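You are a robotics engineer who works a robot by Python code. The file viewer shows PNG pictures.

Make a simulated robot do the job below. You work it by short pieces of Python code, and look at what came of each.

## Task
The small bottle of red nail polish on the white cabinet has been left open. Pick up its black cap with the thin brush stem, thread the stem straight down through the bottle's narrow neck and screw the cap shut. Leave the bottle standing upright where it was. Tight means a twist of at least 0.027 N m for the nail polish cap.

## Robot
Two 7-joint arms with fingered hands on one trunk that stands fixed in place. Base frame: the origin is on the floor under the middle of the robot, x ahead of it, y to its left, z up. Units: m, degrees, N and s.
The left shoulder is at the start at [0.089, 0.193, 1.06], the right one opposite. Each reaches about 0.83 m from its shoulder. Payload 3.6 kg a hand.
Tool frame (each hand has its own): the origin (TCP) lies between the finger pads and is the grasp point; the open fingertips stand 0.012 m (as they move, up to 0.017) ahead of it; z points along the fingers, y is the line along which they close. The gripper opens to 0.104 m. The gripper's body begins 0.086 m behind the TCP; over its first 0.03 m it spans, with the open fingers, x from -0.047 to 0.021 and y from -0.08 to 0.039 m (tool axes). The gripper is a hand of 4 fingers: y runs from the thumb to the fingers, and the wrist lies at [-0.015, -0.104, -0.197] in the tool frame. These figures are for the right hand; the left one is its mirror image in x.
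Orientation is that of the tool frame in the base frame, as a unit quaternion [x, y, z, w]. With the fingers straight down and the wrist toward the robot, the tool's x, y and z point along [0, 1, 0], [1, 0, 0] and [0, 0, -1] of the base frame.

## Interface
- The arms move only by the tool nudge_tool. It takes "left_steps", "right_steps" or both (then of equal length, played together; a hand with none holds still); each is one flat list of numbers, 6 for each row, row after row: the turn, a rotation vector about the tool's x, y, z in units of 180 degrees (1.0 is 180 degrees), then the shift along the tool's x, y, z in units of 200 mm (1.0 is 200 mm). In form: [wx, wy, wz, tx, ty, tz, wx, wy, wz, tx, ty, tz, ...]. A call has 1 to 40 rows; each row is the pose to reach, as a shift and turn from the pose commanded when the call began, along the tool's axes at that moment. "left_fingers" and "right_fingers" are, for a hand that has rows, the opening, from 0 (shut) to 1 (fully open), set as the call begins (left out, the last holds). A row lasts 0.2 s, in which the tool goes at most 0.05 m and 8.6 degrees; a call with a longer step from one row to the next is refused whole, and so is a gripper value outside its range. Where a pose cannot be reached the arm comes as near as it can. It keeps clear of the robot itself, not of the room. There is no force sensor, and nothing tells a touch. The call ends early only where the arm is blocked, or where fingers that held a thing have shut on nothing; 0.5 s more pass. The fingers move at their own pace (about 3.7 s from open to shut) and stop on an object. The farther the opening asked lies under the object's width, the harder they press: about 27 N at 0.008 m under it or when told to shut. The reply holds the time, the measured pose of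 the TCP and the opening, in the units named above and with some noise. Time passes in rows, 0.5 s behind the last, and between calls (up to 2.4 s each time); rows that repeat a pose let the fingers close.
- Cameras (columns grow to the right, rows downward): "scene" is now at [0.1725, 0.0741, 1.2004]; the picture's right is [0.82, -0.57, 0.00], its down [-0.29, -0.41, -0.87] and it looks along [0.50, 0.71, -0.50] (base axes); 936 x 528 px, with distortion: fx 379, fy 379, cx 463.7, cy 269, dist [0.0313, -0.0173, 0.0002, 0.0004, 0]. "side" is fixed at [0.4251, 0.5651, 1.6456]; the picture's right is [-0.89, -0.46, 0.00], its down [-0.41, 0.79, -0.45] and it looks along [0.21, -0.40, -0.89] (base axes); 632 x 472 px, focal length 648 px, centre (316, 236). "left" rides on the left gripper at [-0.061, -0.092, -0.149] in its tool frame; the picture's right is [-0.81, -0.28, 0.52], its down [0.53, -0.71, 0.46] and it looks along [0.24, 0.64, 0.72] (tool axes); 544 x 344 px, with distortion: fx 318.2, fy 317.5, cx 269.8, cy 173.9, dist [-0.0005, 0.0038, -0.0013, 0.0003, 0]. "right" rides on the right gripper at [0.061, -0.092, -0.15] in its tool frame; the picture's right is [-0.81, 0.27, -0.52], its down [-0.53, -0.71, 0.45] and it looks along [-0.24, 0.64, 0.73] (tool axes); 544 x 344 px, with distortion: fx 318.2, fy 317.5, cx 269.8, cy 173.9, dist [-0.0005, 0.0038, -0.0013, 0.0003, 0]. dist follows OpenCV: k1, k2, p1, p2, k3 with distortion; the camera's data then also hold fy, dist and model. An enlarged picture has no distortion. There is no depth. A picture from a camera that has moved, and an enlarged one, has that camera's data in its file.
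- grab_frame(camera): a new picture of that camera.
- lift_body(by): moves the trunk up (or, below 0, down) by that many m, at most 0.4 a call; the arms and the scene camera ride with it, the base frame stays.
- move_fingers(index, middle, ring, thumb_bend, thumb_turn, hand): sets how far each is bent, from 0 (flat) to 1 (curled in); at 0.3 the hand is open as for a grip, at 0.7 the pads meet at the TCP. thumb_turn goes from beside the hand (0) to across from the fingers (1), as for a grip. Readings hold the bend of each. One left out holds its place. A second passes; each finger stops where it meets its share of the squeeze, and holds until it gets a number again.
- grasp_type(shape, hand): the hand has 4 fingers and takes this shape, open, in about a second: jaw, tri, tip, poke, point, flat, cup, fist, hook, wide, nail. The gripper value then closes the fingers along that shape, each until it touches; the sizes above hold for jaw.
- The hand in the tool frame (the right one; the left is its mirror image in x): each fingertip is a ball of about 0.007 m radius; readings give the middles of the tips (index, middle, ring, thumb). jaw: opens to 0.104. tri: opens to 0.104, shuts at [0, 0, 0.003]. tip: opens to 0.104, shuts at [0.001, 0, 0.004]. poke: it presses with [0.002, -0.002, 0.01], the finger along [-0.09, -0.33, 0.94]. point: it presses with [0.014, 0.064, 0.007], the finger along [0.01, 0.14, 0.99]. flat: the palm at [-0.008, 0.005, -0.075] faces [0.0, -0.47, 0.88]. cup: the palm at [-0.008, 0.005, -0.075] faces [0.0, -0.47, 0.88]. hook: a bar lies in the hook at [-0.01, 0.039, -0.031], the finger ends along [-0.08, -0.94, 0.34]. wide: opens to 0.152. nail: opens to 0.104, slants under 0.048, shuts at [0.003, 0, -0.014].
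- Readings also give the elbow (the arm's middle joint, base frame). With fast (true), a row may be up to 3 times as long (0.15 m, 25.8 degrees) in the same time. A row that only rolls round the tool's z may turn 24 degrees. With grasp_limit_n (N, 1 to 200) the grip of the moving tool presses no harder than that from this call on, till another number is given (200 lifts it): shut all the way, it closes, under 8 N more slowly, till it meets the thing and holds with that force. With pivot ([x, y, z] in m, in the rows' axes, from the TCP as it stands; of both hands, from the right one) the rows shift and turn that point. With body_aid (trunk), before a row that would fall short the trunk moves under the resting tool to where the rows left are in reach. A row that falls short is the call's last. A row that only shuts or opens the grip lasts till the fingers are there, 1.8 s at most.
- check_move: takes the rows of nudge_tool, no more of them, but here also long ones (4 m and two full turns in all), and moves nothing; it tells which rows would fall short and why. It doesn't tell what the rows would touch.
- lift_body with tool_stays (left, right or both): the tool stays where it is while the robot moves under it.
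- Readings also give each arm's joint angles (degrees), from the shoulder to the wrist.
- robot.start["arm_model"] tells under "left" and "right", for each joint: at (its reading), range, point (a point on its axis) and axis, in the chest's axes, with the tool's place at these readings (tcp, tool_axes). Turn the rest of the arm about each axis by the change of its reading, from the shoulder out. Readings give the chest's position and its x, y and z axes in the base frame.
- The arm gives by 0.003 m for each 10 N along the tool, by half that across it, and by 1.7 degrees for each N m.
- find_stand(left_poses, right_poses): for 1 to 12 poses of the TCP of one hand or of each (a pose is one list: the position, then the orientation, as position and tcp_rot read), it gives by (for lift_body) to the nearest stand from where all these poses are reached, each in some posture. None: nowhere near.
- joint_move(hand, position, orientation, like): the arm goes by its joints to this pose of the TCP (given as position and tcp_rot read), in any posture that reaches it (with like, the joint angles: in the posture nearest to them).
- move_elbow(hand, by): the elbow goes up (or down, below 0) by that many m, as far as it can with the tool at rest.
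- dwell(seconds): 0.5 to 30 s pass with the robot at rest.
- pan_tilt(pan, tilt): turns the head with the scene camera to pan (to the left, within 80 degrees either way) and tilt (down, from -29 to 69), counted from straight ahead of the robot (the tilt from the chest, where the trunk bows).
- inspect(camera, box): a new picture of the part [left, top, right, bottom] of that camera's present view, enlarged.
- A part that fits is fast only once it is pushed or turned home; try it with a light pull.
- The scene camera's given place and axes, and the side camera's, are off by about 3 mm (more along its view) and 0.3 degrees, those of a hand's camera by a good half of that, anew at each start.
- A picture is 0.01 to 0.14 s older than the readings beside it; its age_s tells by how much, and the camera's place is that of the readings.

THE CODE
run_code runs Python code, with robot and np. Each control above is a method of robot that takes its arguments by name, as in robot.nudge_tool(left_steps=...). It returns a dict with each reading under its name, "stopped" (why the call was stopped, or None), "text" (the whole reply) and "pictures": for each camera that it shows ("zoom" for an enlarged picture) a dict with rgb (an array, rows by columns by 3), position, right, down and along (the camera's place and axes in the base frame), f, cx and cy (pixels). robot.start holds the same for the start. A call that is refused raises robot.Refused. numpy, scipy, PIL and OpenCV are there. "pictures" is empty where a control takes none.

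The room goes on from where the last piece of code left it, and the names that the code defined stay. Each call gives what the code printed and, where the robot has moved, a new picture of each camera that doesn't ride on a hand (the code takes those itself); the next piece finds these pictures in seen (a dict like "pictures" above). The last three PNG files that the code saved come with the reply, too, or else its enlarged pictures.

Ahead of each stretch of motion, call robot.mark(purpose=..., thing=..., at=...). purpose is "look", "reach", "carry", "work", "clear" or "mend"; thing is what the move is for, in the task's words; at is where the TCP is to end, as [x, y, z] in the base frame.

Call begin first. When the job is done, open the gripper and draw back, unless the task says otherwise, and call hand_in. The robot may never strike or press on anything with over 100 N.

Request:
begin()

```text
The code runs in /workdir/runs/start0.
time: 0.0
left_position: [0.3493, 0.4332, 1.0928]
left_tcp_rot: [0.707, 0.707, 0.0, 0.0]
left_grip_width: 0.1036
left_shape: jaw
left_bend: [0.3, 0.3, 0.3, 0.3, 0.97]
left_fingertips: [[-0.0063, 0.0582, 0.0031], [0.0109, 0.0582, 0.0039], [0.0277, 0.0601, -0.0003], [0.0, -0.0589, 0.0018]]
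left_joint angles: [23.1, 83.4, 69.5, 113.5, 94.4, -110.6, 18.6]
left_elbow: [0.0992, 0.5073, 1.0483]
right_position: [0.499, 0.0874, 1.0394]
right_tcp_rot: [0.707, 0.708, 0.0, 0.0]
right_grip_width: 0.1038
right_shape: jaw
right_bend: [0.3, 0.3, 0.3, 0.3, 0.97]
right_fingertips: [[0.0061, 0.0578, 0.0038], [-0.0118, 0.0584, 0.0039], [-0.0279, 0.0593, 0.0002], [0.0, -0.059, 0.0028]]
right_joint angles: [140.1, 7.2, -73.6, 97.1, -110.5, 105.1, -96.0]
right_elbow: [0.3868, -0.2052, 1.152]
trunk travel left (down, up): [-0.289, 0.248]
chest position: [0.0729, -0.0004, 1.0715]
chest axes: [[0.821, 0.0003, -0.5709], [-0.0004, 1.0, 0.0], [0.5709, 0.0002, 0.821]]
head pan, tilt: [54.9, 29.8]
at 0 s; pictures: scene, side
```

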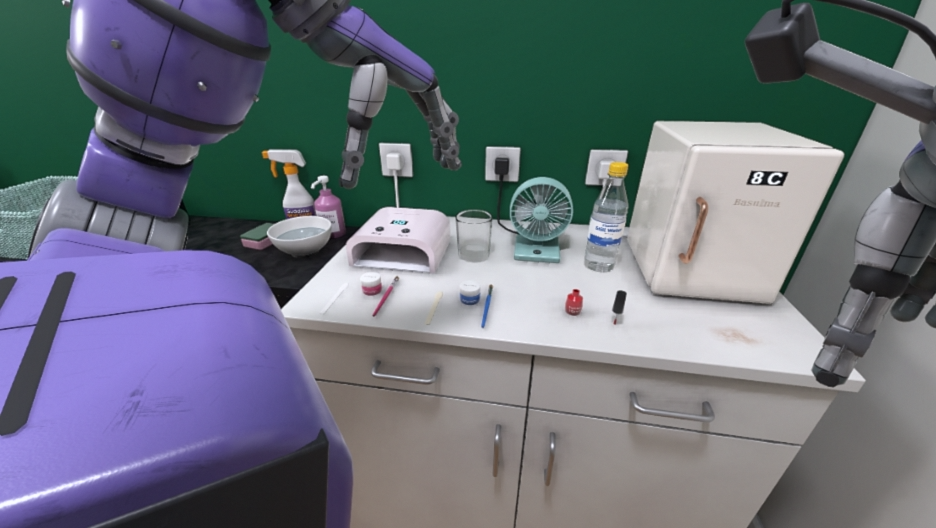

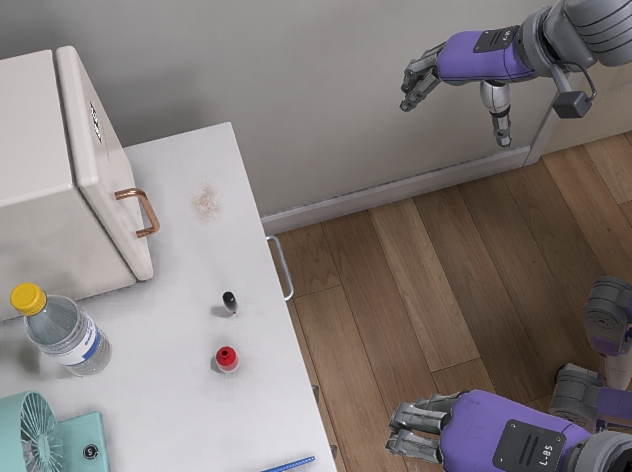

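```python
import json
s=robot.start
print(s.keys())
for k,v in s['pictures'].items():
    print(k,{a:b for a,b in v.items() if a!='rgb'})
print(s['arm_model'])
z1=robot.inspect(camera='scene',box=[550,270,650,340])
z2=robot.inspect(camera='side',box=[180,280,290,390])
for z in (z1,z2):
    print({a:b for a,b in z['pictures']['zoom'].items() if a!='rgb'}, z['pictures']['zoom']['rgb'].shape)
```

```text
dict_keys(['stopped', 'text', 'time', 'left_position', 'left_tcp_rot', 'left_grip_width', 'left_shape', 'left_bend', 'left_fingertips', 'left_joint angles', 'left_elbow', 'right_position', 'right_tcp_rot', 'right_grip_width', 'right_shape', 'right_bend', 'right_fingertips', 'right_joint angles', 'right_elbow', 'trunk travel left (down, up)', 'chest position', 'chest axes', 'head pan, tilt', 'pictures', 'arm_model'])
scene {'position': array([0.1725, 0.0741, 1.2004]), 'right': array([ 0.8188, -0.5741,  0.    ]), 'down': array([-0.2855, -0.4071, -0.8676]), 'along': array([ 0.4981,  0.7104, -0.4973]), 'f': 379.0, 'cx': 463.7, 'cy': 269.0, 'fy': 379.0, 'dist': array([ 0.0313, -0.0173,  0.0002,  0.0004,  0.    ]), 'model': 'radial', 'age_s': 0.033}
right {'position': array([0.4069, 0.1495, 1.1888]), 'right': array([ 0.2759, -0.8097,  0.518 ]), 'down': array([-0.7111, -0.5345, -0.4567]), 'along': array([ 0.6467, -0.2423, -0.7232]), 'f': 318.2, 'cx': 269.8, 'cy': 173.9, 'fy': 317.5, 'dist': array([-0.0005,  0.0038, -0.0013,  0.0003,  0.    ]), 'model': 'radial', 'age_s': 0.046}
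left {'position': array([0.2577, 0.3719, 1.2427]), 'right': array([-0.2747, -0.8101, -0.5179]), 'down': array([-0.7135,  0.5328, -0.455 ]), 'along': array([ 0.6446,  0.2445, -0.7244]), 'f': 318.2, 'cx': 269.8, 'cy': 173.9, 'fy': 317.5, 'dist': array([-0.0005,  0.0038, -0.0013,  0.0003,  0.    ]), 'model': 'radial', 'age_s': 0.035}
side {'position': array([0.4251, 0.5651, 1.6456]), 'right': array([-0.8855, -0.4647,  0.    ]), 'down': array([-0.4146,  0.79  , -0.4516]), 'along': array([ 0.2099, -0.3999, -0.8922]), 'f': 648.4, 'cx': 316.0, 'cy': 236.0, 'age_s': 0.044}
{'left': {'at': [23.13, 83.42, 69.52, 113.51, 94.37, -110.64, 18.57], 'range': [[-66.0, 170.0], [-23.0, 147.0], [-147.0, 147.0], [2.0, 144.0], [-164.0, 164.0], [-115.0, 115.0], [-172.0, 172.0]], 'point': [[0.02, 0.1246, 0.0], [0.02, 0.1926, 0.0], [0.0242, 0.2856, -0.0099], [0.0328, 0.5057, -0.0039], [0.0281, 0.506, 0.0926], [0.0167, 0.4477, 0.2792], [0.0689, 0.4477, 0.2621]], 'axis': [[0.0, -1.0, 0.0], [0.9196, 0.0, 0.3929], [-0.045, -0.9934, 0.1054], [0.998, -0.0401, 0.0485], [0.0583, 0.2979, -0.9528], [-0.0998, -0.9479, -0.3025], [-0.9501, 0.0004, 0.312]], 'slides': [False, False, False, False, False, False, False], 'tcp': [0.215, 0.4326, 0.1769], 'tool_axes': [[0.0004, 1.0, 0.0], [0.821, -0.0003, 0.571], [0.571, -0.0003, -0.821]]}, 'right': {'at': [140.07, 7.16, -73.63, 97.09, -110.54, 105.13, -96.01], 'range': [[-66.0, 170.0], [-23.0, 147.0], [-147.0, 147.0], [2.0, 144.0], [-164.0, 164.0], [-115.0, 115.0], [-172.0, 172.0]], 'point': [[0.02, -0.1246, 0.0], [0.02, -0.1926, 0.0], [0.0796, -0.2043, 0.0712], [0.2146, -0.2038, 0.2453], [0.2126, -0.1155, 0.2846], [0.1701, 0.0726, 0.3192], [0.2224, 0.0726, 0.3021]], 'axis': [[0.0, -1.0, 0.0], [0.7668, 0.0, -0.6418], [0.6368, -0.1247, 0.7608], [-0.7583, -0.2797, 0.5889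], [-0.2169, 0.9601, 0.1767], [-0.3096, 0.104, -0.9452], [0.9503, 0.0002, -0.3113]], 'slides': [False, False, False, False, False, False, False], 'tcp': [0.3685, 0.0876, 0.2171], 'tool_axes': [[-0.0004, 1.0, -0.0005], [0.8205, 0.0006, 0.5716], [0.5716, -0.0002, -0.8205]]}}
{'position': array([0.1725, 0.0741, 1.2004]), 'right': array([ 0.8188, -0.5741,  0.    ]), 'down': array([-0.2855, -0.4071, -0.8676]), 'along': array([ 0.4981,  0.7104, -0.4973]), 'f': 2853.6, 'cx': -552.4, 'cy': -7.6, 'age_s': 0.033} (526, 936, 3)
{'position': array([0.4251, 0.5651, 1.6456]), 'right': array([-0.8855, -0.4647,  0.    ]), 'down': array([-0.4146,  0.79  , -0.4516]), 'along': array([ 0.2099, -0.3999, -0.8922]), 'f': 2782.2, 'cx': 663.6, 'cy': -188.8, 'age_s': 0.044} (472, 632, 3)
at 0 s; pictures: 002_zoom.png, 003_zoom.png
```

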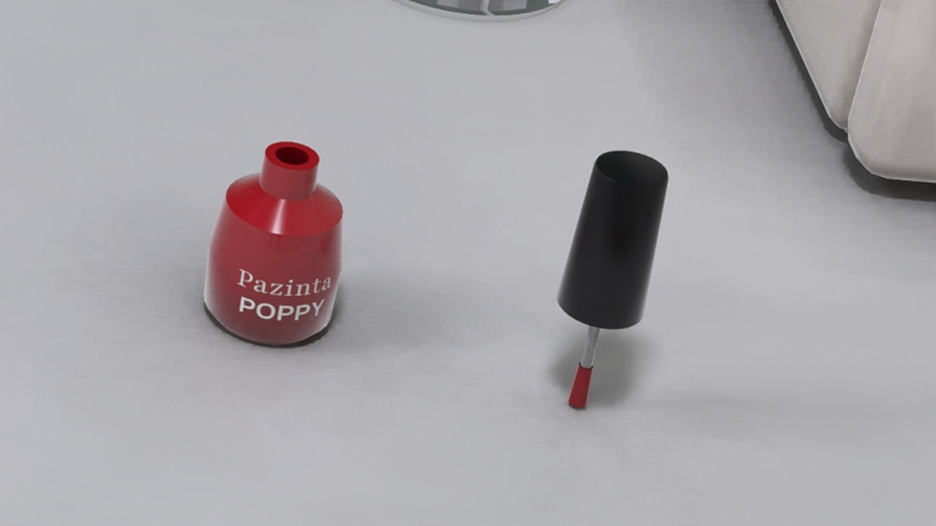

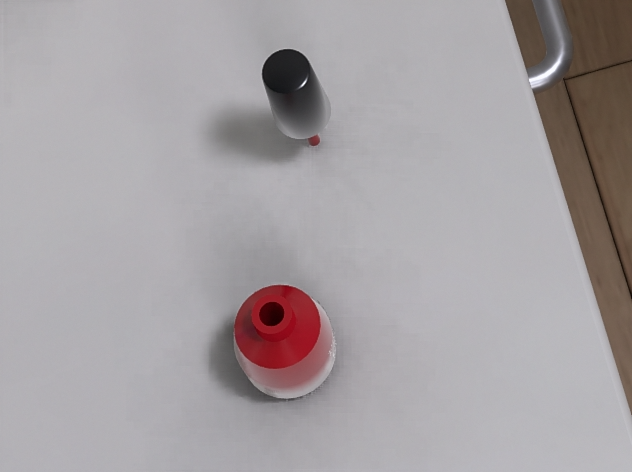

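```python
import cv2
from PIL import Image
from scipy.spatial.transform import Rotation as Rot
def ray(p,u,v):
    if 'dist' in p and p.get('dist') is not None:
        K=np.array([[p['f'],0,p['cx']],[0,p.get('fy',p['f']),p['cy']],[0,0,1.]])
        x,y=cv2.undistortPoints(np.array([[[u,v]]],float),K,np.array(p['dist']))[0,0]
    else:
        x,y=(u-p['cx'])/p['f'],(v-p['cy'])/p['f']
    d=np.array(p['along'])+x*np.array(p['right'])+y*np.array(p['down'])
    return np.array(p['position']),d/np.linalg.norm(d)
def proj(p,X):
    X=np.atleast_2d(X)-p['position']
    c=np.stack([X@p['right'],X@p['down'],X@p['along']],1)
    if 'dist' in p and p.get('dist') is not None:
        K=np.array([[p['f'],0,p['cx']],[0,p.get('fy',p['f']),p['cy']],[0,0,1.]])
        return cv2.projectPoints(c,np.zeros(3),np.zeros(3),K,np.array(p['dist']))[0][:,0]
    return np.stack([p['f']*c[:,0]/c[:,2]+p['cx'],p['f']*c[:,1]/c[:,2]+p['cy']],1)
def tri(rs):
    A=np.zeros((3,3));b=np.zeros(3)
    for o,d in rs:
        M=np.eye(3)-np.outer(d,d);A+=M;b+=M@o
    X=np.linalg.solve(A,b)
    return X,[np.linalg.norm(np.cross(X-o,d)) for o,d in rs]
def onz(r,z):
    o,d=r; return o+d*(z-o[2])/d[2]
a=z1['pictures']['zoom'];b=z2['pictures']['zoom']
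np.set_printoptions(precision=4,suppress=True)
print('mouth',tri([ray(a,292,155.5),ray(b,271.5,314)]))
print('captop',tri([ray(a,631.5,168),ray(b,286,71)]))
print('brush',tri([ray(a,577,405),ray(b,314.5,142)]))
for c in ('left','right'):
    Image.fromarray(s['pictures'][c]['rgb']).save(c+'.png')
```

```text
mouth (array([0.6384, 0.4077, 0.848 ]), [np.float64(0.0006582272894260017), np.float64(0.0006582272894262149)])
captop (array([0.6685, 0.3453, 0.8668]), [np.float64(0.0007374112195648434), np.float64(0.0007374112195650793)])
brush (array([0.6674, 0.3441, 0.8048]), [np.float64(0.0010650361444582233), np.float64(0.0010650361444583102)])
at 0 s; pictures: left.png, right.png
```

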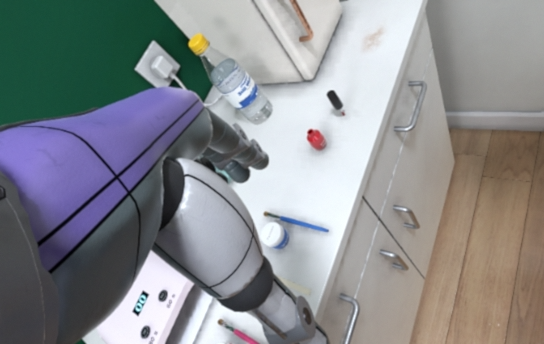

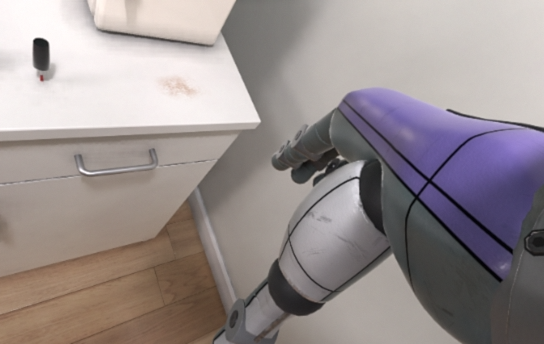

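```python
P=s['pictures']
zt=0.804
for n,uv in dict(cornerR=(231,122),edge=(329,470),fridgeFL=(152,279),fridgeFR=(124,150),fan=(110,470),fan2=(101,411),waterbase=(90,355),brush=(314,459)).items():
    print('side',n,onz(ray(P['side'],*uv),zt))
for n,uv in dict(cornerR=(864,378),cornerL=(283,314),fridgeFL=(655,296),fridgeFR=(775,305),water=(599,266),bluepot=(470,301),bluebrush1=(483,327),bluebrush2=(491,286),pinkpot=(371,290),fan1=(514,261),fan2=(560,262),glass=(474,257),stick=(429,324),stick2=(441,293)).items():
    print('scene',n,onz(ray(P['scene'],*uv),zt))
print('watercap',tri([ray(P['scene'],619,165),ray(P['side'],27,297)]))
print('handle top',tri([ray(P['scene'],704,204),ray(P['side'],139,192)]))
z3=robot.inspect(camera='left',box=[280,80,380,160])
z4=robot.inspect(camera='right',box=[0,25,90,90])
for z in (z3,z4):
    print({a:b for a,b in z['pictures']['zoom'].items() if a!='rgb'}, z['pictures']['zoom']['rgb'].shape)
```

```text
side cornerR [0.8381 0.0703 0.804 ]
side edge [0.459  0.4661 0.804 ]
side fridgeFL [0.796  0.3552 0.804 ]
side fridgeFR [0.9581 0.1939 0.804 ]
side fan [0.6976 0.5913 0.804 ]
side fan2 [0.7501 0.538  0.804 ]
side waterbase [0.807  0.4849 0.804 ]
side brush [0.4814 0.4633 0.804 ]
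scene cornerR [0.8497 0.0726 0.804 ]
scene cornerL [0.223  0.6918 0.804 ]
scene fridgeFL [0.8027 0.3537 0.804 ]
scene fridgeFR [0.9499 0.2162 0.804 ]
scene water [0.8122 0.4859 0.804 ]
scene bluepot [0.5113 0.5372 0.804 ]
scene bluebrush1 [0.4847 0.4636 0.804 ]
scene bluebrush2 [0.5749 0.5552 0.804 ]
scene pinkpot [0.3778 0.6761 0.804 ]
scene fan1 [0.6796 0.6061 0.804 ]
scene fan2 [0.758  0.5455 0.804 ]
scene glass [0.6191 0.6712 0.804 ]
scene stick [0.4154 0.5219 0.804 ]
scene stick2 [0.4819 0.5902 0.804 ]
watercap (array([0.8058, 0.4847, 1.0181]), [np.float64(0.0011336137430481993), np.float64(0.0011336137430484076)])
handle top (array([0.7871, 0.3182, 0.9968]), [np.float64(0.001015436246027614), np.float64(0.001015436246027704)])
{'position': array([0.2577, 0.3719, 1.2427]), 'right': array([-0.2747, -0.8101, -0.5179]), 'down': array([-0.7135,  0.5328, -0.455 ]), 'along': array([ 0.6446,  0.2445, -0.7244]), 'f': 1371.2, 'cx': 12.6, 'cy': 405.1, 'age_s': 0.035} (346, 544, 3)
{'position': array([0.4069, 0.1495, 1.1888]), 'right': array([ 0.2759, -0.8097,  0.518 ]), 'down': array([-0.7111, -0.5345, -0.4567]), 'along': array([ 0.6467, -0.2423, -0.7232]), 'f': 1688.1, 'cx': 1459.6, 'cy': 789.0, 'age_s': 0.046} (346, 544, 3)
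at 0 s; pictures: 004_zoom.png, 005_zoom.png
```

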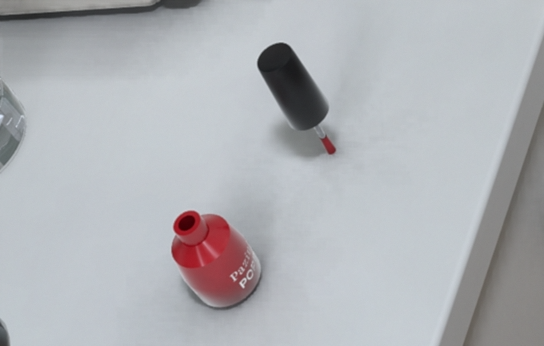

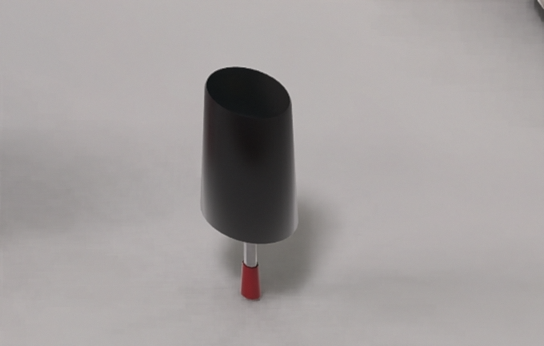

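```python
c=z3['pictures']['zoom'];d=z4['pictures']['zoom']
print('mouth',tri([ray(a,292,155.5),ray(b,271.5,314),ray(c,187,223)]))
print('captop',tri([ray(a,631.5,168),ray(b,286,71),ray(c,275,57),ray(d,248,92)]))
print('brush',tri([ray(a,577,405),ray(b,314.5,142),ray(c,331.5,151),ray(d,251,296)]))
print('captop LR',tri([ray(c,275,57),ray(d,248,92)]))
def Rdown(yaw):
    # fingers down; tool y at heading yaw (deg from base x)
    t=np.radians(yaw); y=np.array([np.cos(t),np.sin(t),0]); z=np.array([0,0,-1.]); return np.stack([np.cross(y,z),y,z],1)
def Rside(head,pitch,roll=0):
    # z at heading, pitched down; x up-ish
    h,p=np.radians([head,pitch]); z=np.array([np.cos(h)*np.cos(p),np.sin(h)*np.cos(p),-np.sin(p)])
    y=np.array([np.sin(h),-np.cos(h),0]); x=np.cross(y,z)
    return np.stack([x,y,z],1)@Rot.from_euler('z',roll,degrees=True).as_matrix()
def pose(p,R): return list(map(float,p))+list(map(float,Rot.from_matrix(R).as_quat()))
B=np.array([0.638,0.408,0.82])
for head in (45,60,75,90):
    for pitch in (15,30,45,60):
        r=robot.find_stand(right_poses=[pose(B,Rside(head,pitch))])
        print(head,pitch,{k:v for k,v in r.items() if k not in('pictures','text','stopped')})
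print(r['text'])
```

```text
mouth (array([0.6386, 0.4086, 0.8479]), [np.float64(0.0012460118711319905), np.float64(0.0008584216285751802), np.float64(0.0015422148521456788)])
captop (array([0.6686, 0.3464, 0.8673]), [np.float64(0.0016982400297336263), np.float64(0.0009363286448120248), np.float64(0.0013512276752167326), np.float64(0.0015144916777227414)])
brush (array([0.6679, 0.3455, 0.8052]), [np.float64(0.0020319554354808456), np.float64(0.0014884537184976956), np.float64(0.0018201771635014687), np.float64(0.001216923556380061)])
captop LR (array([0.6697, 0.3478, 0.8666]), [np.float64(0.0008797979951494576), np.float64(0.000879797995149341)])
45 15 {'by': None}
45 30 {'by': None}
45 45 {'by': None}
45 60 {'by': None}
60 15 {'by': None}
60 30 {'by': None}
60 45 {'by': None}
60 60 {'by': None}
75 15 {'by': None}
75 30 {'by': None}
75 45 {'by': None}
75 60 {'by': None}
90 15 {'by': None}
90 30 {'by': None}
90 45 {'by': None}
90 60 {'by': None}
by: None
at 0 s; pictures: scene, side
```

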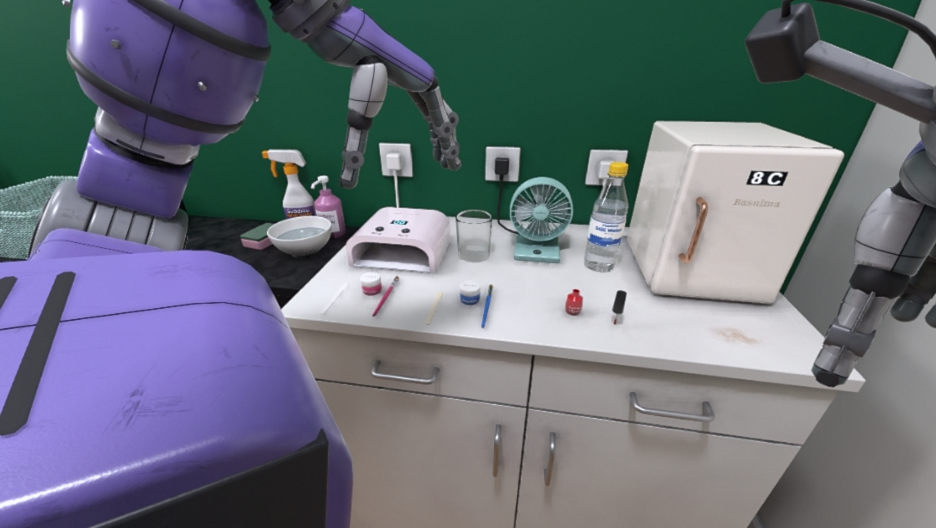

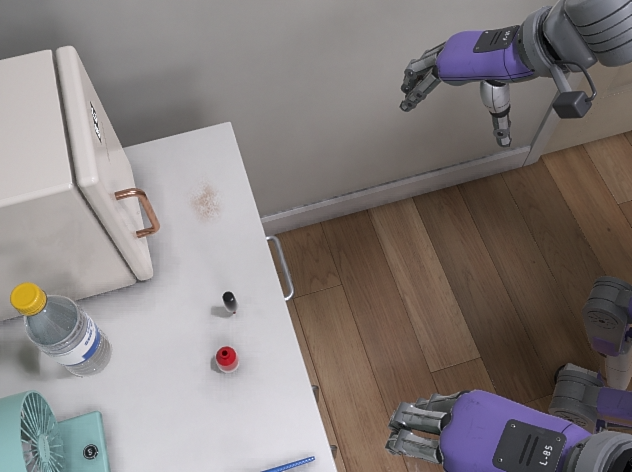

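```python
am=s['arm_model']
for h in ('left','right'):
    pt=np.array(am[h]['point']);print(h,[np.linalg.norm(pt[i+1]-pt[i]).round(4) for i in range(6)], np.linalg.norm(pt[3]-pt[1]),np.linalg.norm(pt[5]-pt[3]))
    TA=np.array(am[h]['tool_axes']); print(TA@(pt[5]-am[h]['tcp']),TA@(pt[6]-am[h]['tcp']),TA@np.array(am[h]['axis'][6]))
u=np.array([np.cos(np.radians(47.5)),np.sin(np.radians(47.5)),0])
for back in (0,0.01,0.02,0.03,0.04,0.06,0.08,0.1,0.15):
    print(back,[robot.find_stand(right_poses=[pose(B-u*back,Rside(75,p))])['by'] for p in (0,10,20,30)])
for yaw in range(-120,181,20):
    print(yaw,[robot.find_stand(left_poses=[pose(p,Rdown(yaw))])['by'] for p in ([0.669,0.347,0.855],[0.639,0.409,0.86],[0.639,0.409,0.91])])
```

```text
left [np.float64(0.068), np.float64(0.0936), np.float64(0.2203), np.float64(0.0966), np.float64(0.1958), np.float64(0.0549)] 0.31338580057175536 0.2894284367507796
[ 0.015  -0.1044 -0.1972] [ 0.015  -0.0713 -0.1534] [ 0.     -0.6019 -0.7987]
right [np.float64(0.068), np.float64(0.0936), np.float64(0.2203), np.float64(0.0967), np.float64(0.1959), np.float64(0.055)] 0.31331563957134345 0.28954864876217257
[-0.015  -0.1044 -0.1972] [-0.015  -0.0713 -0.1533] [-0.      0.6018  0.7986]
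0 [None, None, None, None]
0.01 [None, None, None, None]
0.02 [-0.2, -0.2, None, None]
0.03 [-0.2, -0.2, -0.1, None]
0.04 [-0.2, -0.2, -0.2, -0.1]
0.06 [-0.2, -0.2, -0.2, -0.2]
0.08 [-0.2, -0.2, -0.2, -0.2]
0.1 [-0.2, -0.2, -0.2, -0.2]
0.15 [-0.1, -0.1, 0.0, 0.0]
-120 [None, None, None]
-100 [None, None, None]
-80 [None, None, None]
-60 [None, None, None]
-40 [-0.1, -0.1, 0.0]
-20 [-0.1, -0.1, 0.0]
0 [-0.1, -0.1, 0.0]
20 [-0.1, -0.1, 0.0]
40 [-0.1, -0.1, 0.0]
60 [-0.1, -0.1, 0.0]
80 [-0.1, -0.1, 0.0]
100 [-0.1, -0.1, 0.0]
120 [None, None, None]
140 [None, None, None]
160 [None, None, None]
180 [None, None, None]
at 0 s; pictures: scene, side
```

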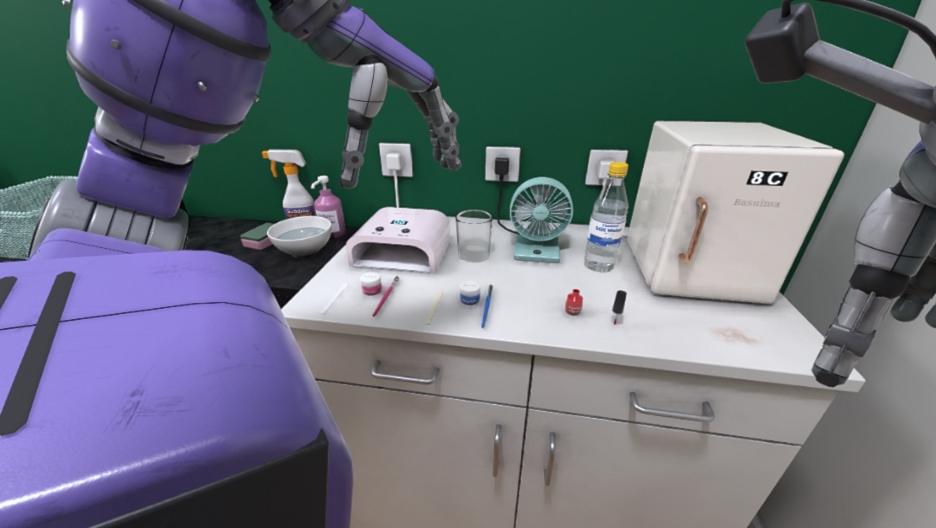

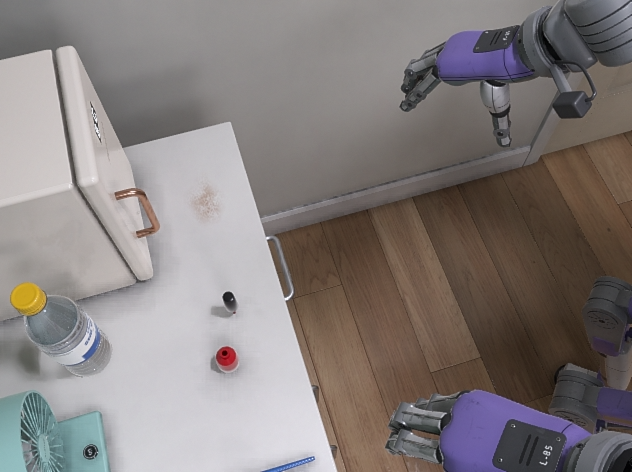

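```python
from scipy.spatial.transform import Slerp
cmd={h:[np.array(s[h+'_position']),Rdown(0)] for h in ('left','right')}
def rows(hand,poses):
    p0,R0=cmd[hand]; out=[]
    for p,R in poses:
        out+=list(Rot.from_matrix(R0.T@R).as_rotvec()/np.pi)+list(R0.T@(np.array(p)-p0)/0.2)
    return [float(x) for x in out]
C=np.array([0.669,0.347,0.857]);Bm=np.array([0.639,0.409,0.848])
up=np.array([0,0,1.])
for y0 in (0,30,60):
    path=[(C+0.08*up,Rdown(y0)),(C,Rdown(y0)),(C+0.06*up,Rdown(y0)),(Bm+0.065*up,Rdown(95)),(Bm+0.018*up,Rdown(95))]+[(Bm+0.018*up,Rdown(y)) for y in (60,30,0,-30,-45,0,45,95)]
    r=robot.check_move(left_steps=rows('left',path)); print(y0,r['text'])
```

```text
0 every row is in reach
left fingertips at the last pose, as now bent (base frame): [[0.64, 0.467, 0.864], [0.623, 0.466, 0.863], [0.606, 0.466, 0.867], [0.645, 0.349, 0.865]]
30 every row is in reach
left fingertips at the last pose, as now bent (base frame): [[0.64, 0.467, 0.864], [0.623, 0.466, 0.863], [0.606, 0.466, 0.867], [0.645, 0.349, 0.865]]
60 every row is in reach
left fingertips at the last pose, as now bent (base frame): [[0.64, 0.467, 0.864], [0.623, 0.466, 0.863], [0.606, 0.466, 0.867], [0.645, 0.349, 0.865]]
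at 0 s; pictures: scene, side
```

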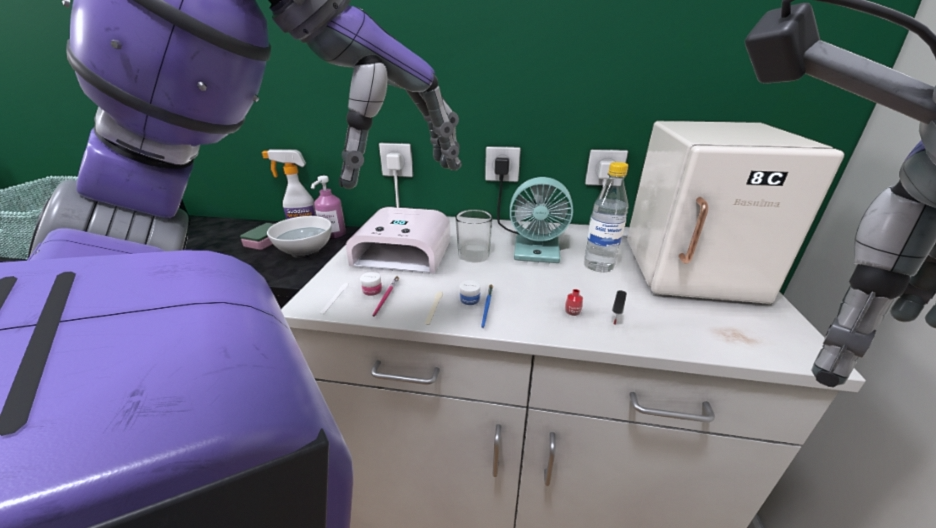

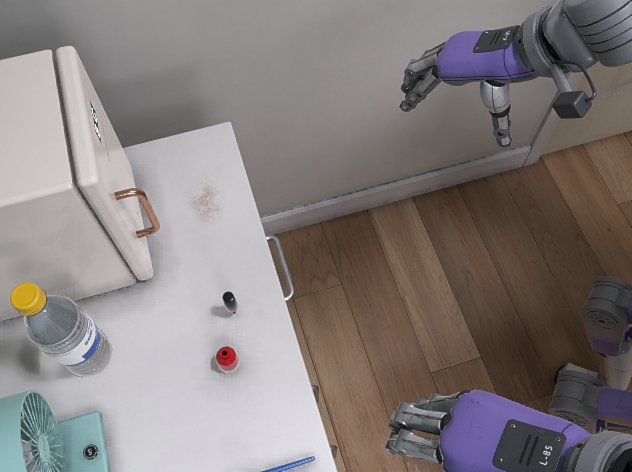

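```python
import time
t0=time.time()
w=np.array([0.015,0.1044,0.1972]);w/=np.linalg.norm(w)
def Rreach(head,pitch,roll):
    # wrist->TCP direction at head/pitch ; roll 0 = x up
    h,p=np.radians([head,pitch]); dd=np.array([np.cos(h)*np.cos(p),np.sin(h)*np.cos(p),-np.sin(p)])
    e1=np.array([1.,0,0]);e1-=w*(w@e1);e1/=np.linalg.norm(e1)
    f1=up-dd*(dd@up);f1/=np.linalg.norm(f1)
    R=np.stack([dd,f1,np.cross(dd,f1)],1)@np.stack([w,e1,np.cross(w,e1)],1).T
    return Rot.from_rotvec(dd*np.radians(roll)).as_matrix()@R
u=np.array([np.cos(np.radians(58)),np.sin(np.radians(58)),0])
for back in (0,0.01,0.02):
  for head in (50,60):
    for pitch in (5,15,25,35):
        print(back,head,pitch,[robot.find_stand(right_poses=[pose(np.array([0.639,0.409,0.824])-u*back,Rreach(head,pitch,ro))])['by'] for ro in (0,-90,180)])
print(time.time()-t0)
```

```text
0 50 5 [None, None, None]
0 50 15 [None, None, None]
0 50 25 [None, None, None]
0 50 35 [None, None, None]
0 60 5 [None, None, None]
0 60 15 [None, None, None]
0 60 25 [None, None, None]
0 60 35 [None, None, None]
0.01 50 5 [None, None, None]
0.01 50 15 [None, None, None]
0.01 50 25 [None, None, None]
0.01 50 35 [None, None, None]
0.01 60 5 [-0.2, -0.2, -0.2]
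0.01 60 15 [None, None, -0.2]
0.01 60 25 [None, None, None]
0.01 60 35 [None, None, None]
0.02 50 5 [-0.2, -0.2, -0.2]
0.02 50 15 [-0.1, -0.2, -0.2]
0.02 50 25 [None, None, None]
0.02 50 35 [None, None, None]
0.02 60 5 [-0.2, -0.2, -0.2]
0.02 60 15 [-0.2, -0.2, -0.2]
0.02 60 25 [None, None, -0.2]
0.02 60 35 [None, None, None]
4.135622501373291
at 0 s; pictures: scene, side
```

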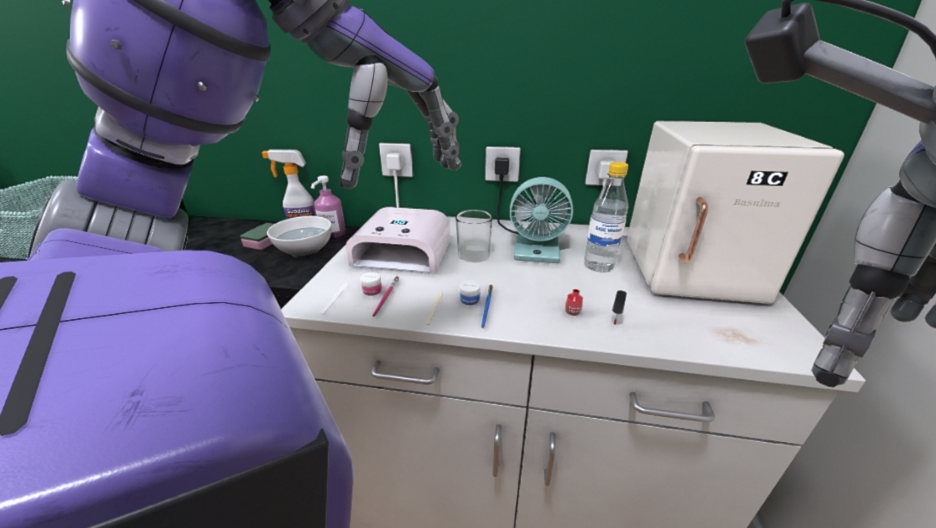

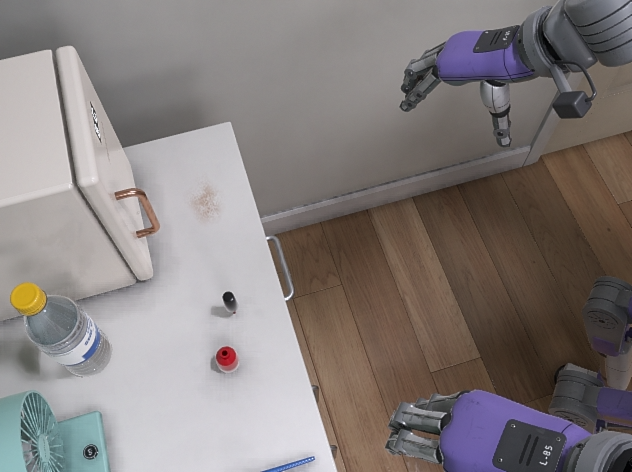

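```python
last=s
def show(r,h='left'):
    R=Rot.from_quat(r[h+'_tcp_rot']).as_matrix()
    print('t',r['time'],'stop',r['stopped'],'pos',r[h+'_position'],'yaw %.2f'%np.degrees(np.arctan2(R[1,1],R[0,1])),'z',R[:,2],'w',r[h+'_grip_width'])
    print('  cmd',cmd[h][0],'tips',r[h+'_fingertips'],'bend',r[h+'_bend'])
    print('  q',r[h+'_joint angles'],'elbow',r[h+'_elbow'],'chest',r['chest position'])
def go(poses,fingers=None,hand='left',**kw):
    global last
    k={hand+'_steps':rows(hand,poses)}
    if fingers is not None:k[hand+'_fingers']=float(fingers)
    r=robot.nudge_tool(**k,**kw); last=r
    cmd[hand]=[np.array(poses[-1][0],float),poses[-1][1]]
    show(r,hand)
    if r['stopped']: print(r['text'])
    return r
def ease(n): 
    t=np.arange(1,n+1)/n; return t*t*(3-2*t)
def bez(pts,t):
    pts=[np.array(p,float) for p in pts]
    while len(pts)>1: pts=[(1-t)*pts[i]+t*pts[i+1] for i in range(len(pts)-1)]
    return pts[0]
def curve(ctrl,R1,n,hand='left'):
    p0,R0=cmd[hand]; sl=Slerp([0,1],Rot.from_matrix([R0,R1]))
    return [(bez([p0]+list(ctrl),t),sl(min(t,1)).as_matrix()) for t in ease(n)]
Rg=Rdown(45)
pre=np.array([0.669,0.347,0.892])-Rg[:,0]*0.0024
path=curve([[0.55,0.38,1.06],pre+0.09*up,pre],Rg,17)
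pp=np.array([cmd['left'][0]]+[p for p,_ in path]);print(np.linalg.norm(np.diff(pp,axis=0),axis=1).max())
print(robot.check_move(left_steps=rows('left',path))['text'])
robot.mark(purpose='reach',thing='nail polish cap',at=[float(pre[0]),float(pre[1]),0.854])
r=robot.grasp_type(shape='tri',hand='left');show(r)
r=go(path,fingers=0.42)
f1=robot.grab_frame(camera='left');Image.fromarray(f1['pictures']['left']['rgb']).save('l.png')
```

```text
0.040055039864150356
every row is in reach
left fingertips at the last pose, as now bent (base frame): [[0.716, 0.381, 0.89], [0.705, 0.394, 0.889], [0.694, 0.407, 0.893], [0.629, 0.303, 0.891]]
t 0.9 stop None pos [0.3495, 0.433, 1.0928] yaw 0.00 z [ 0.  0. -1.] w 0.1023
  cmd [0.3493 0.4332 1.0928] tips [[-0.0074, 0.0577, 0.0031], [0.0088, 0.0597, 0.0031], [0.0249, -0.0079, -0.0509], [0.0, -0.0589, 0.0018]] bend [0.31, 0.3, 0.92, 0.3, 0.97]
  q [23.1, 83.4, 69.5, 113.5, 94.4, -110.6, 18.6] elbow [0.0992, 0.5073, 1.0483] chest [0.0729, -0.0004, 1.0715]
t 4.7 stop None pos [0.6716, 0.345, 0.8929] yaw 45.08 z [-0.0008 -0.0018 -1.    ] w 0.0437
  cmd [0.6707 0.3453 0.892 ] tips [[-0.009, 0.0289, 0.0033], [0.0088, 0.0295, 0.0047], [0.0246, -0.007, -0.0549], [0.0001, -0.0302, 0.003]] bend [0.53, 0.53, 0.95, 0.53, 1.0]
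  q [-27.5, 140.4, 47.2, 76.5, 78.6, -64.6, 84.4] elbow [0.3245, 0.3752, 1.1596] chest [0.0728, -0.0003, 1.0718]
at 5 s; pictures: scene, side, l.png
```

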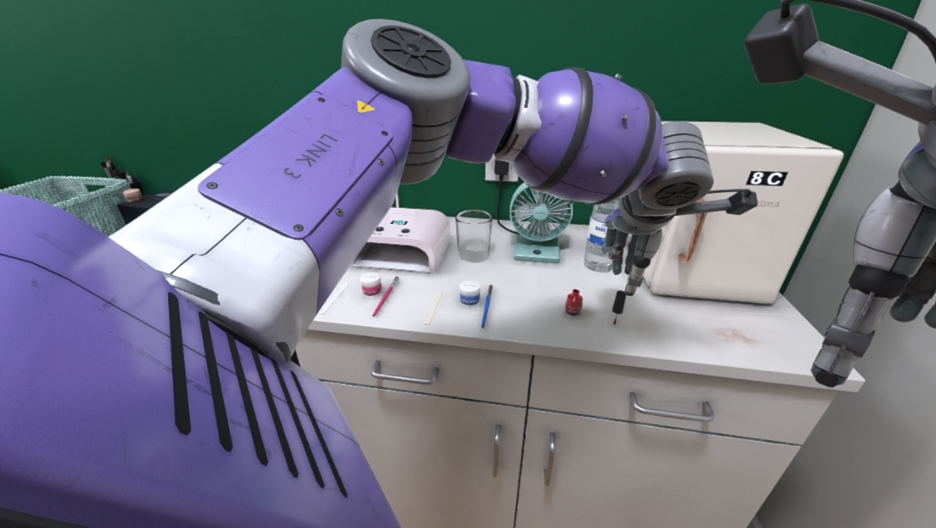

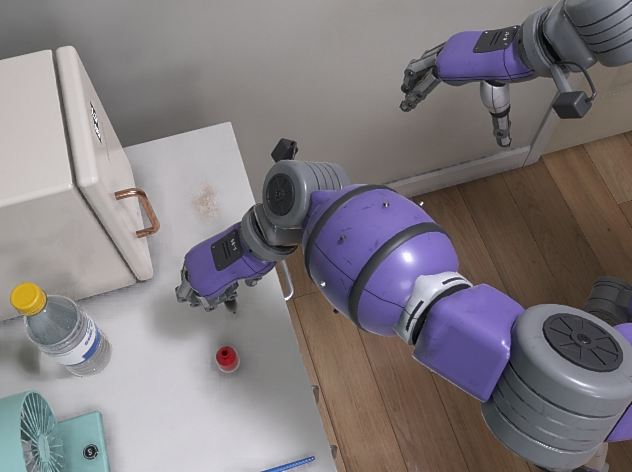

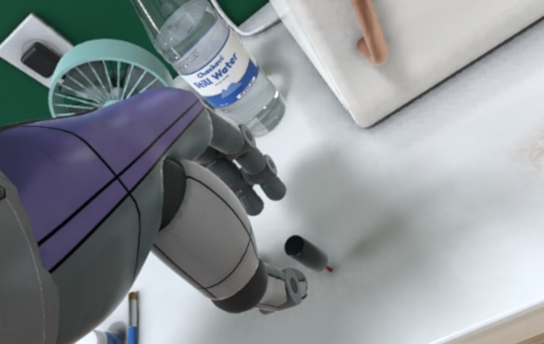

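```python
def zoom(cam,box,name=None):
    r=robot.inspect(camera=cam,box=[int(round(x)) for x in box]); p=r['pictures']['zoom']; p['r']={k:v for k,v in r.items() if k!='pictures'}; p['cam']=cam
    if name: Image.fromarray(p['rgb']).save(name)
    return p
e1=zoom('left',[255,215,365,290],'e1.png')
e2=zoom('scene',[550,240,690,335],'e2.png')
e3=zoom('right',[0,0,130,90],'e3.png')
for e in (e1,e2,e3):
    print(e['position'],e['r']['left_position'],e['r']['left_tcp_rot'],e['r']['time'],proj(e,[[0.669,0.347,0.867],[0.669,0.347,0.805]]))
```

```text
Traceback (most recent call last):
  File "code9", line 10, in <module>
    print(e['position'],e['r']['left_position'],e['r']['left_tcp_rot'],e['r']['time'],proj(e,[[0.669,0.347,0.867],[0.669,0.347,0.805]]))
                        ~~~~~~^^^^^^^^^^^^^^^^^
KeyError: 'left_position'
at 5 s; pictures: e1.png, e2.png, e3.png
```

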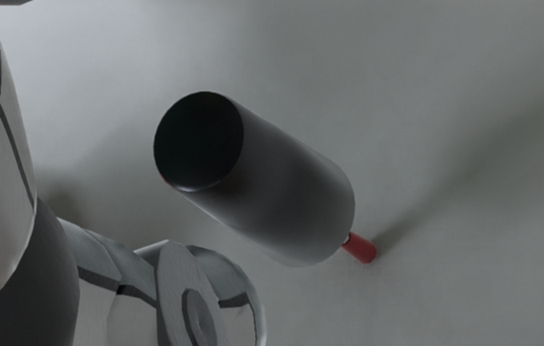

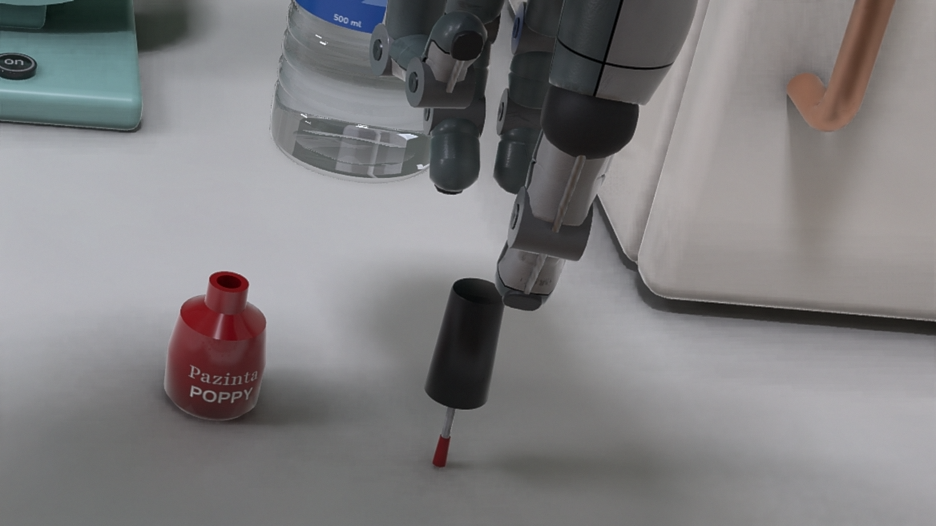

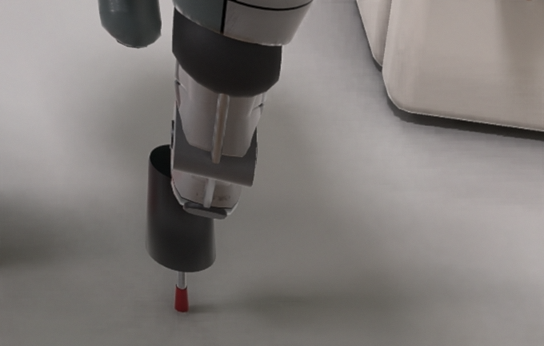

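```python
from scipy.optimize import least_squares
a['cam']='scene';b['cam']='side';c['cam']='left';d['cam']='right'
cams=['scene','side','left','right']
corr={k:np.zeros(6) for k in cams}
def fix(p,cr=None):
    cr=corr[p['cam']] if cr is None else cr
    M=np.stack([p['right'],p['down'],p['along']],1); q=dict(p)
    q['position']=p['position']+M@cr[:3]; M=M@Rot.from_rotvec(cr[3:]).as_matrix()
    q['right'],q['down'],q['along']=M.T; return q
def tipsW(r,h='left'):
    return np.array(r[h+'_position'])+np.array(r[h+'_fingertips'])@Rot.from_quat(r[h+'_tcp_rot']).as_matrix().T
T=tipsW(last);print(T,proj(e2,T),proj(e3,T))
print(e1['position'],f1['pictures']['left']['position'],e1['r'])
obs=[(a,'m',292,155.5),(a,'c',631.5,168),(a,'b',577,405),(b,'m',271.5,314),(b,'c',286,71),(b,'b',314.5,142),
(c,'m',187,223),(c,'c',275,57),(c,'b',331.5,151),(d,'c',248,92),(d,'b',251,296),(e1,'c',199,141),(e1,'b',368,255)]
def res(x):
    cr={k:x[6*i:6*i+6] for i,k in enumerate(cams)}
    pt={'m':x[24:27],'c':x[27:30],'b':np.array([x[27],x[28],x[30]])}
    out=[]
    for p,n,u,v in obs:
        X=pt[n] if isinstance(n,str) else n
        dist=np.linalg.norm(X-p['position'])
        out+=list((proj(fix(p,cr[p['cam']]),X)[0]-[u,v])/p['f']*dist/(0.0004 if isinstance(n,str) else 0.001))
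    for k in cams:
        sc=1 if k in('scene','side') else 0.55
        out+=list(cr[k][:3]/(np.array([0.002,0.002,0.003])*sc))+list(cr[k][3:]/np.radians(0.2*sc))
    return np.array(out)
x0=np.r_[np.zeros(24),0.639,0.409,0.848,0.669,0.347,0.867,0.805]
o=least_squares(res,x0,x_scale=1e-3);print(o.cost,o.x[24:],np.sqrt(np.diag(np.linalg.inv(o.jac.T@o.jac)))[24:]);print(o.x[:24].reshape(4,6))
for i,k in enumerate(cams):corr[k]=o.x[6*i:6*i+6]
print(proj(fix(e2),T),proj(fix(e3),T))
def draw(p,pts=(),balls=(),name='o.png',k=2):
    q=fix(p);im=cv2.resize(p['rgb'],None,fx=k,fy=k,interpolation=cv2.INTER_CUBIC)
    for X in balls:
        uv=(proj(q,X)[0]+.5)*k;rr=0.007*p['f']/((X-q['position'])@q['along'])*k
        cv2.circle(im,(int(uv[0]),int(uv[1])),int(rr),(255,255,0),1)
    if len(pts):
      for uv in (proj(q,pts)+.5)*k: cv2.circle(im,(int(uv[0]),int(uv[1])),1,(0,255,0),-1)
    Image.fromarray(im).save(name)
e4=zoom('left',[215,165,350,310]);e5=zoom('side',[180,265,270,335])
draw(e2,[o.x[27:30]],T,'o2.png',1);draw(e4,[o.x[27:30]],T,'o4.png');draw(e5,[o.x[27:30]],T,'o5.png',1)
```

```text
[[0.6984 0.3591 0.8896]
 [0.6862 0.3721 0.8881]
 [0.6493 0.3575 0.9478]
 [0.6502 0.3237 0.89  ]] [[513.4989 173.4232]
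 [449.0759 171.3788]
 [454.8293  41.1523]
 [521.5648 277.1798]] [[213.5854  36.7907]
 [137.3557  26.876 ]
 [ 71.2516 -88.091 ]
 [212.9555 188.5331]]
[0.6488 0.236  1.042 ] [0.6488 0.236  1.042 ] {'stopped': None, 'text': '4.59 times; it has an f, cx and cy of its own', '4.59 times; it has an f, cx and cy of its own': ''}
12.357859627869368 [0.6419 0.4096 0.8461 0.6718 0.3464 0.8652 0.8017] [0.0008 0.0008 0.0014 0.0007 0.0008 0.0012 0.0014]
[[ 0.0002 -0.      0.0003  0.0009 -0.0006  0.0023]
 [-0.0004 -0.0004 -0.0008 -0.0002 -0.004   0.0013]
 [-0.0006 -0.0008  0.0004  0.0011  0.0012  0.0006]
 [ 0.0005  0.0004  0.0021 -0.0008  0.0004  0.0005]]
[[514.5698 173.4256]
 [450.0837 171.5249]
 [455.4567  41.2071]
 [522.8873 277.2558]] [[205.4474  30.5726]
 [128.4672  20.4564]
 [ 59.967  -96.7529]
 [204.5057 183.0624]]
at 5 s; pictures: o2.png, o4.png, o5.png
```

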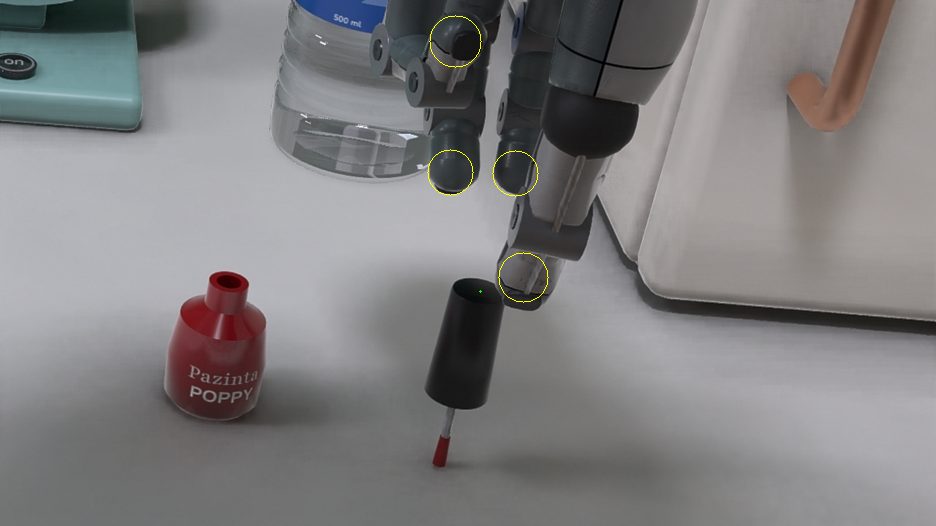

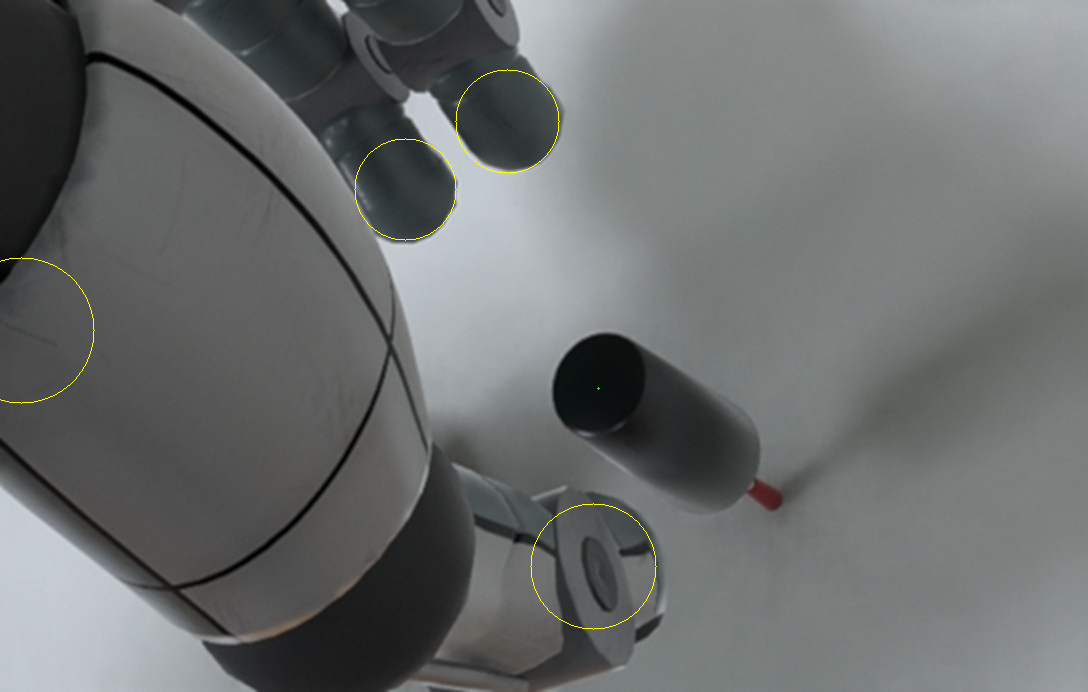

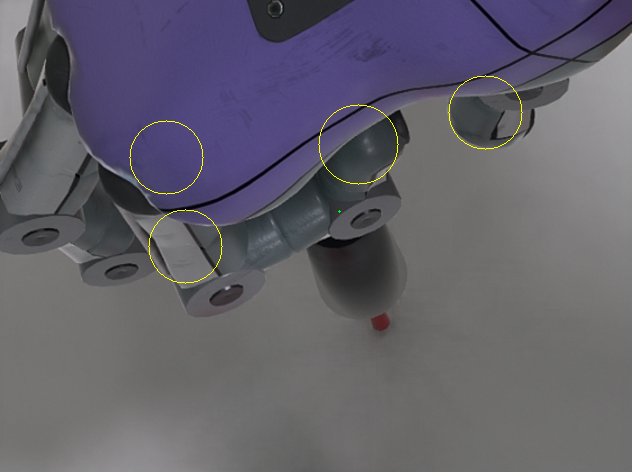

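```python
from scipy.ndimage import map_coordinates, gaussian_filter
def basis(ax):
    e1_=np.cross(ax,[0,1.,0]);e1_/=np.linalg.norm(e1_);return e1_,np.cross(ax,e1_)
def ptsof(top,ax,S):
    # S rows: (depth below top, radius, angle)
    u1,u2=basis(ax);S=np.array(S)
    return top-np.outer(S[:,0],ax)+S[:,1:2]*(np.outer(np.cos(S[:,2]),u1)+np.outer(np.sin(S[:,2]),u2))
def sil(q,top,ax,s1,r1,s2,r2,n=14,parts='tsb'):
    # samples (frac along, angle, kind) on outline of truncated cone
    u1,u2=basis(ax);v=q['position']-(top-ax*s1);h=v@ax;rho=np.hypot(v@u1,v@u2);ph=np.arctan2(v@u2,v@u1)
    k=(r2-r1)/(s2-s1);al=np.arccos(np.clip((r1-k*h)/rho,-1,1));out=[]
    if 't' in parts: out+=[(0,t,0) for t in ph+np.linspace(al,2*np.pi-al,n)]
    if 'b' in parts: out+=[(1,t,0) for t in ph+np.linspace(-al,al,n)]
    if 's' in parts: out+=[(f,ph+sg*al,1) for sg in(-1,1) for f in np.linspace(.08,.92,n)]
    if 'o' in parts: out+=[(0,t,0) for t in np.linspace(0,2*np.pi,2*n,endpoint=False)]
    return np.array(out)
def cone(top,ax,g,F): 
    s1,r1,s2,r2=g;return ptsof(top,ax,np.stack([s1+(s2-s1)*F[:,0],r1+(r2-r1)*F[:,0],F[:,1]],1))
def edges(p,top,ax,g,parts='tsb',win=0.0012,thr=6,n=14,mode='dark'):
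    q=fix(p);F=sil(q,top,ax,*g,n=n,parts=parts);uv=proj(q,cone(top,ax,g,F))
    F2=F.copy();F2[:,0]+=0.01*F[:,2];F2[:,1]+=0.01*(1-F[:,2]);t=proj(q,cone(top,ax,g,F2))-uv;t/=np.linalg.norm(t,axis=1)[:,None]
    nn=np.stack([t[:,1],-t[:,0]],1);cen=proj(q,top-ax*((g[0]+g[2])/2 if parts!='o' else g[0]))[0];nn*=np.sign(((uv-cen)*nn).sum(1))[:,None]
    sc=p['f']/((top-q['position'])@q['along']);W=max(3,win*sc);ss=np.arange(-W,W+.01,.25)
    rgb=p['rgb'].astype(float)
    im={'dark':rgb.mean(2),'red':-(rgb[...,0]-rgb[...,1]),'hole':rgb[...,0]}[mode];im=gaussian_filter(im,0.8)
    out=[]
    for i in range(len(F)):
        L=uv[i]+np.outer(ss,nn[i])
        if L.min()<1 or L[:,0].max()>im.shape[1]-2 or L[:,1].max()>im.shape[0]-2: continue
        pr=map_coordinates(im,[L[:,1],L[:,0]],order=1);gr=gaussian_filter(np.gradient(pr,.25),2);j=np.argmax(gr)
        if gr[j]>thr and 0<j<len(ss)-1: out.append(np.r_[F[i],L[j],nn[i],sc])
    return np.array(out).reshape(-1,8)
def eres(q,top,ax,g,E): 
    if not len(E): return np.zeros(0)
    return ((proj(q,cone(top,ax,g,E[:,:3]))-E[:,3:5])*E[:,5:7]).sum(1)/E[:,7]
Ct=o.x[27:30].copy();Mo=o.x[24:27].copy()
G=np.array([0.0078,0.036,0.0098, 0.052,0.0016,0.0625,0.002])
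gc=lambda G:(0,G[0],G[1],G[2]);gb=lambda G:tuple(G[3:7])
views=[a,b,c,d,e1,e2]
# per-view image shifts + shared shape
sh=np.zeros((len(views),2))
def topv(p,s_): return Ct+p['right']*s_[0]+p['down']*s_[1]
for it in range(4):
    EE=[(edges(p,topv(p,sh[i]),up,gc(G),win=.002 if it<2 else .0008),edges(p,topv(p,sh[i]),up,gb(G),parts='sb',mode='red',win=.0015,thr=3,n=8)) for i,p in enumerate(views)]
    def rr(x):
        g=x[:7];S_=x[7:].reshape(-1,2)
        return np.concatenate([np.r_[eres(fix(p),topv(p,S_[i]),up,gc(g),EE[i][0]),eres(fix(p),topv(p,S_[i]),up,gb(g),EE[i][1])] for i,p in enumerate(views)]+[[(g[3]-0.052)]])/1e-4
    oo=least_squares(rr,np.r_[G,sh.ravel()],loss='cauchy',x_scale=1e-3);G=oo.x[:7];sh=oo.x[7:].reshape(-1,2)
print(G*1000,sh*1000,np.median(np.abs(oo.fun)))
```

```text
[ 7.3524 35.614   8.6812 52.      1.6555 61.932   2.133 ] [[-0.1689  0.2503]
 [-0.4512  0.4223]
 [-0.2454  0.4041]
 [-0.235   0.0847]
 [ 0.2066 -0.3275]
 [-0.2176  0.2132]] 1.001574934788728
at 5 s; pictures: none, as the robot has not moved
```

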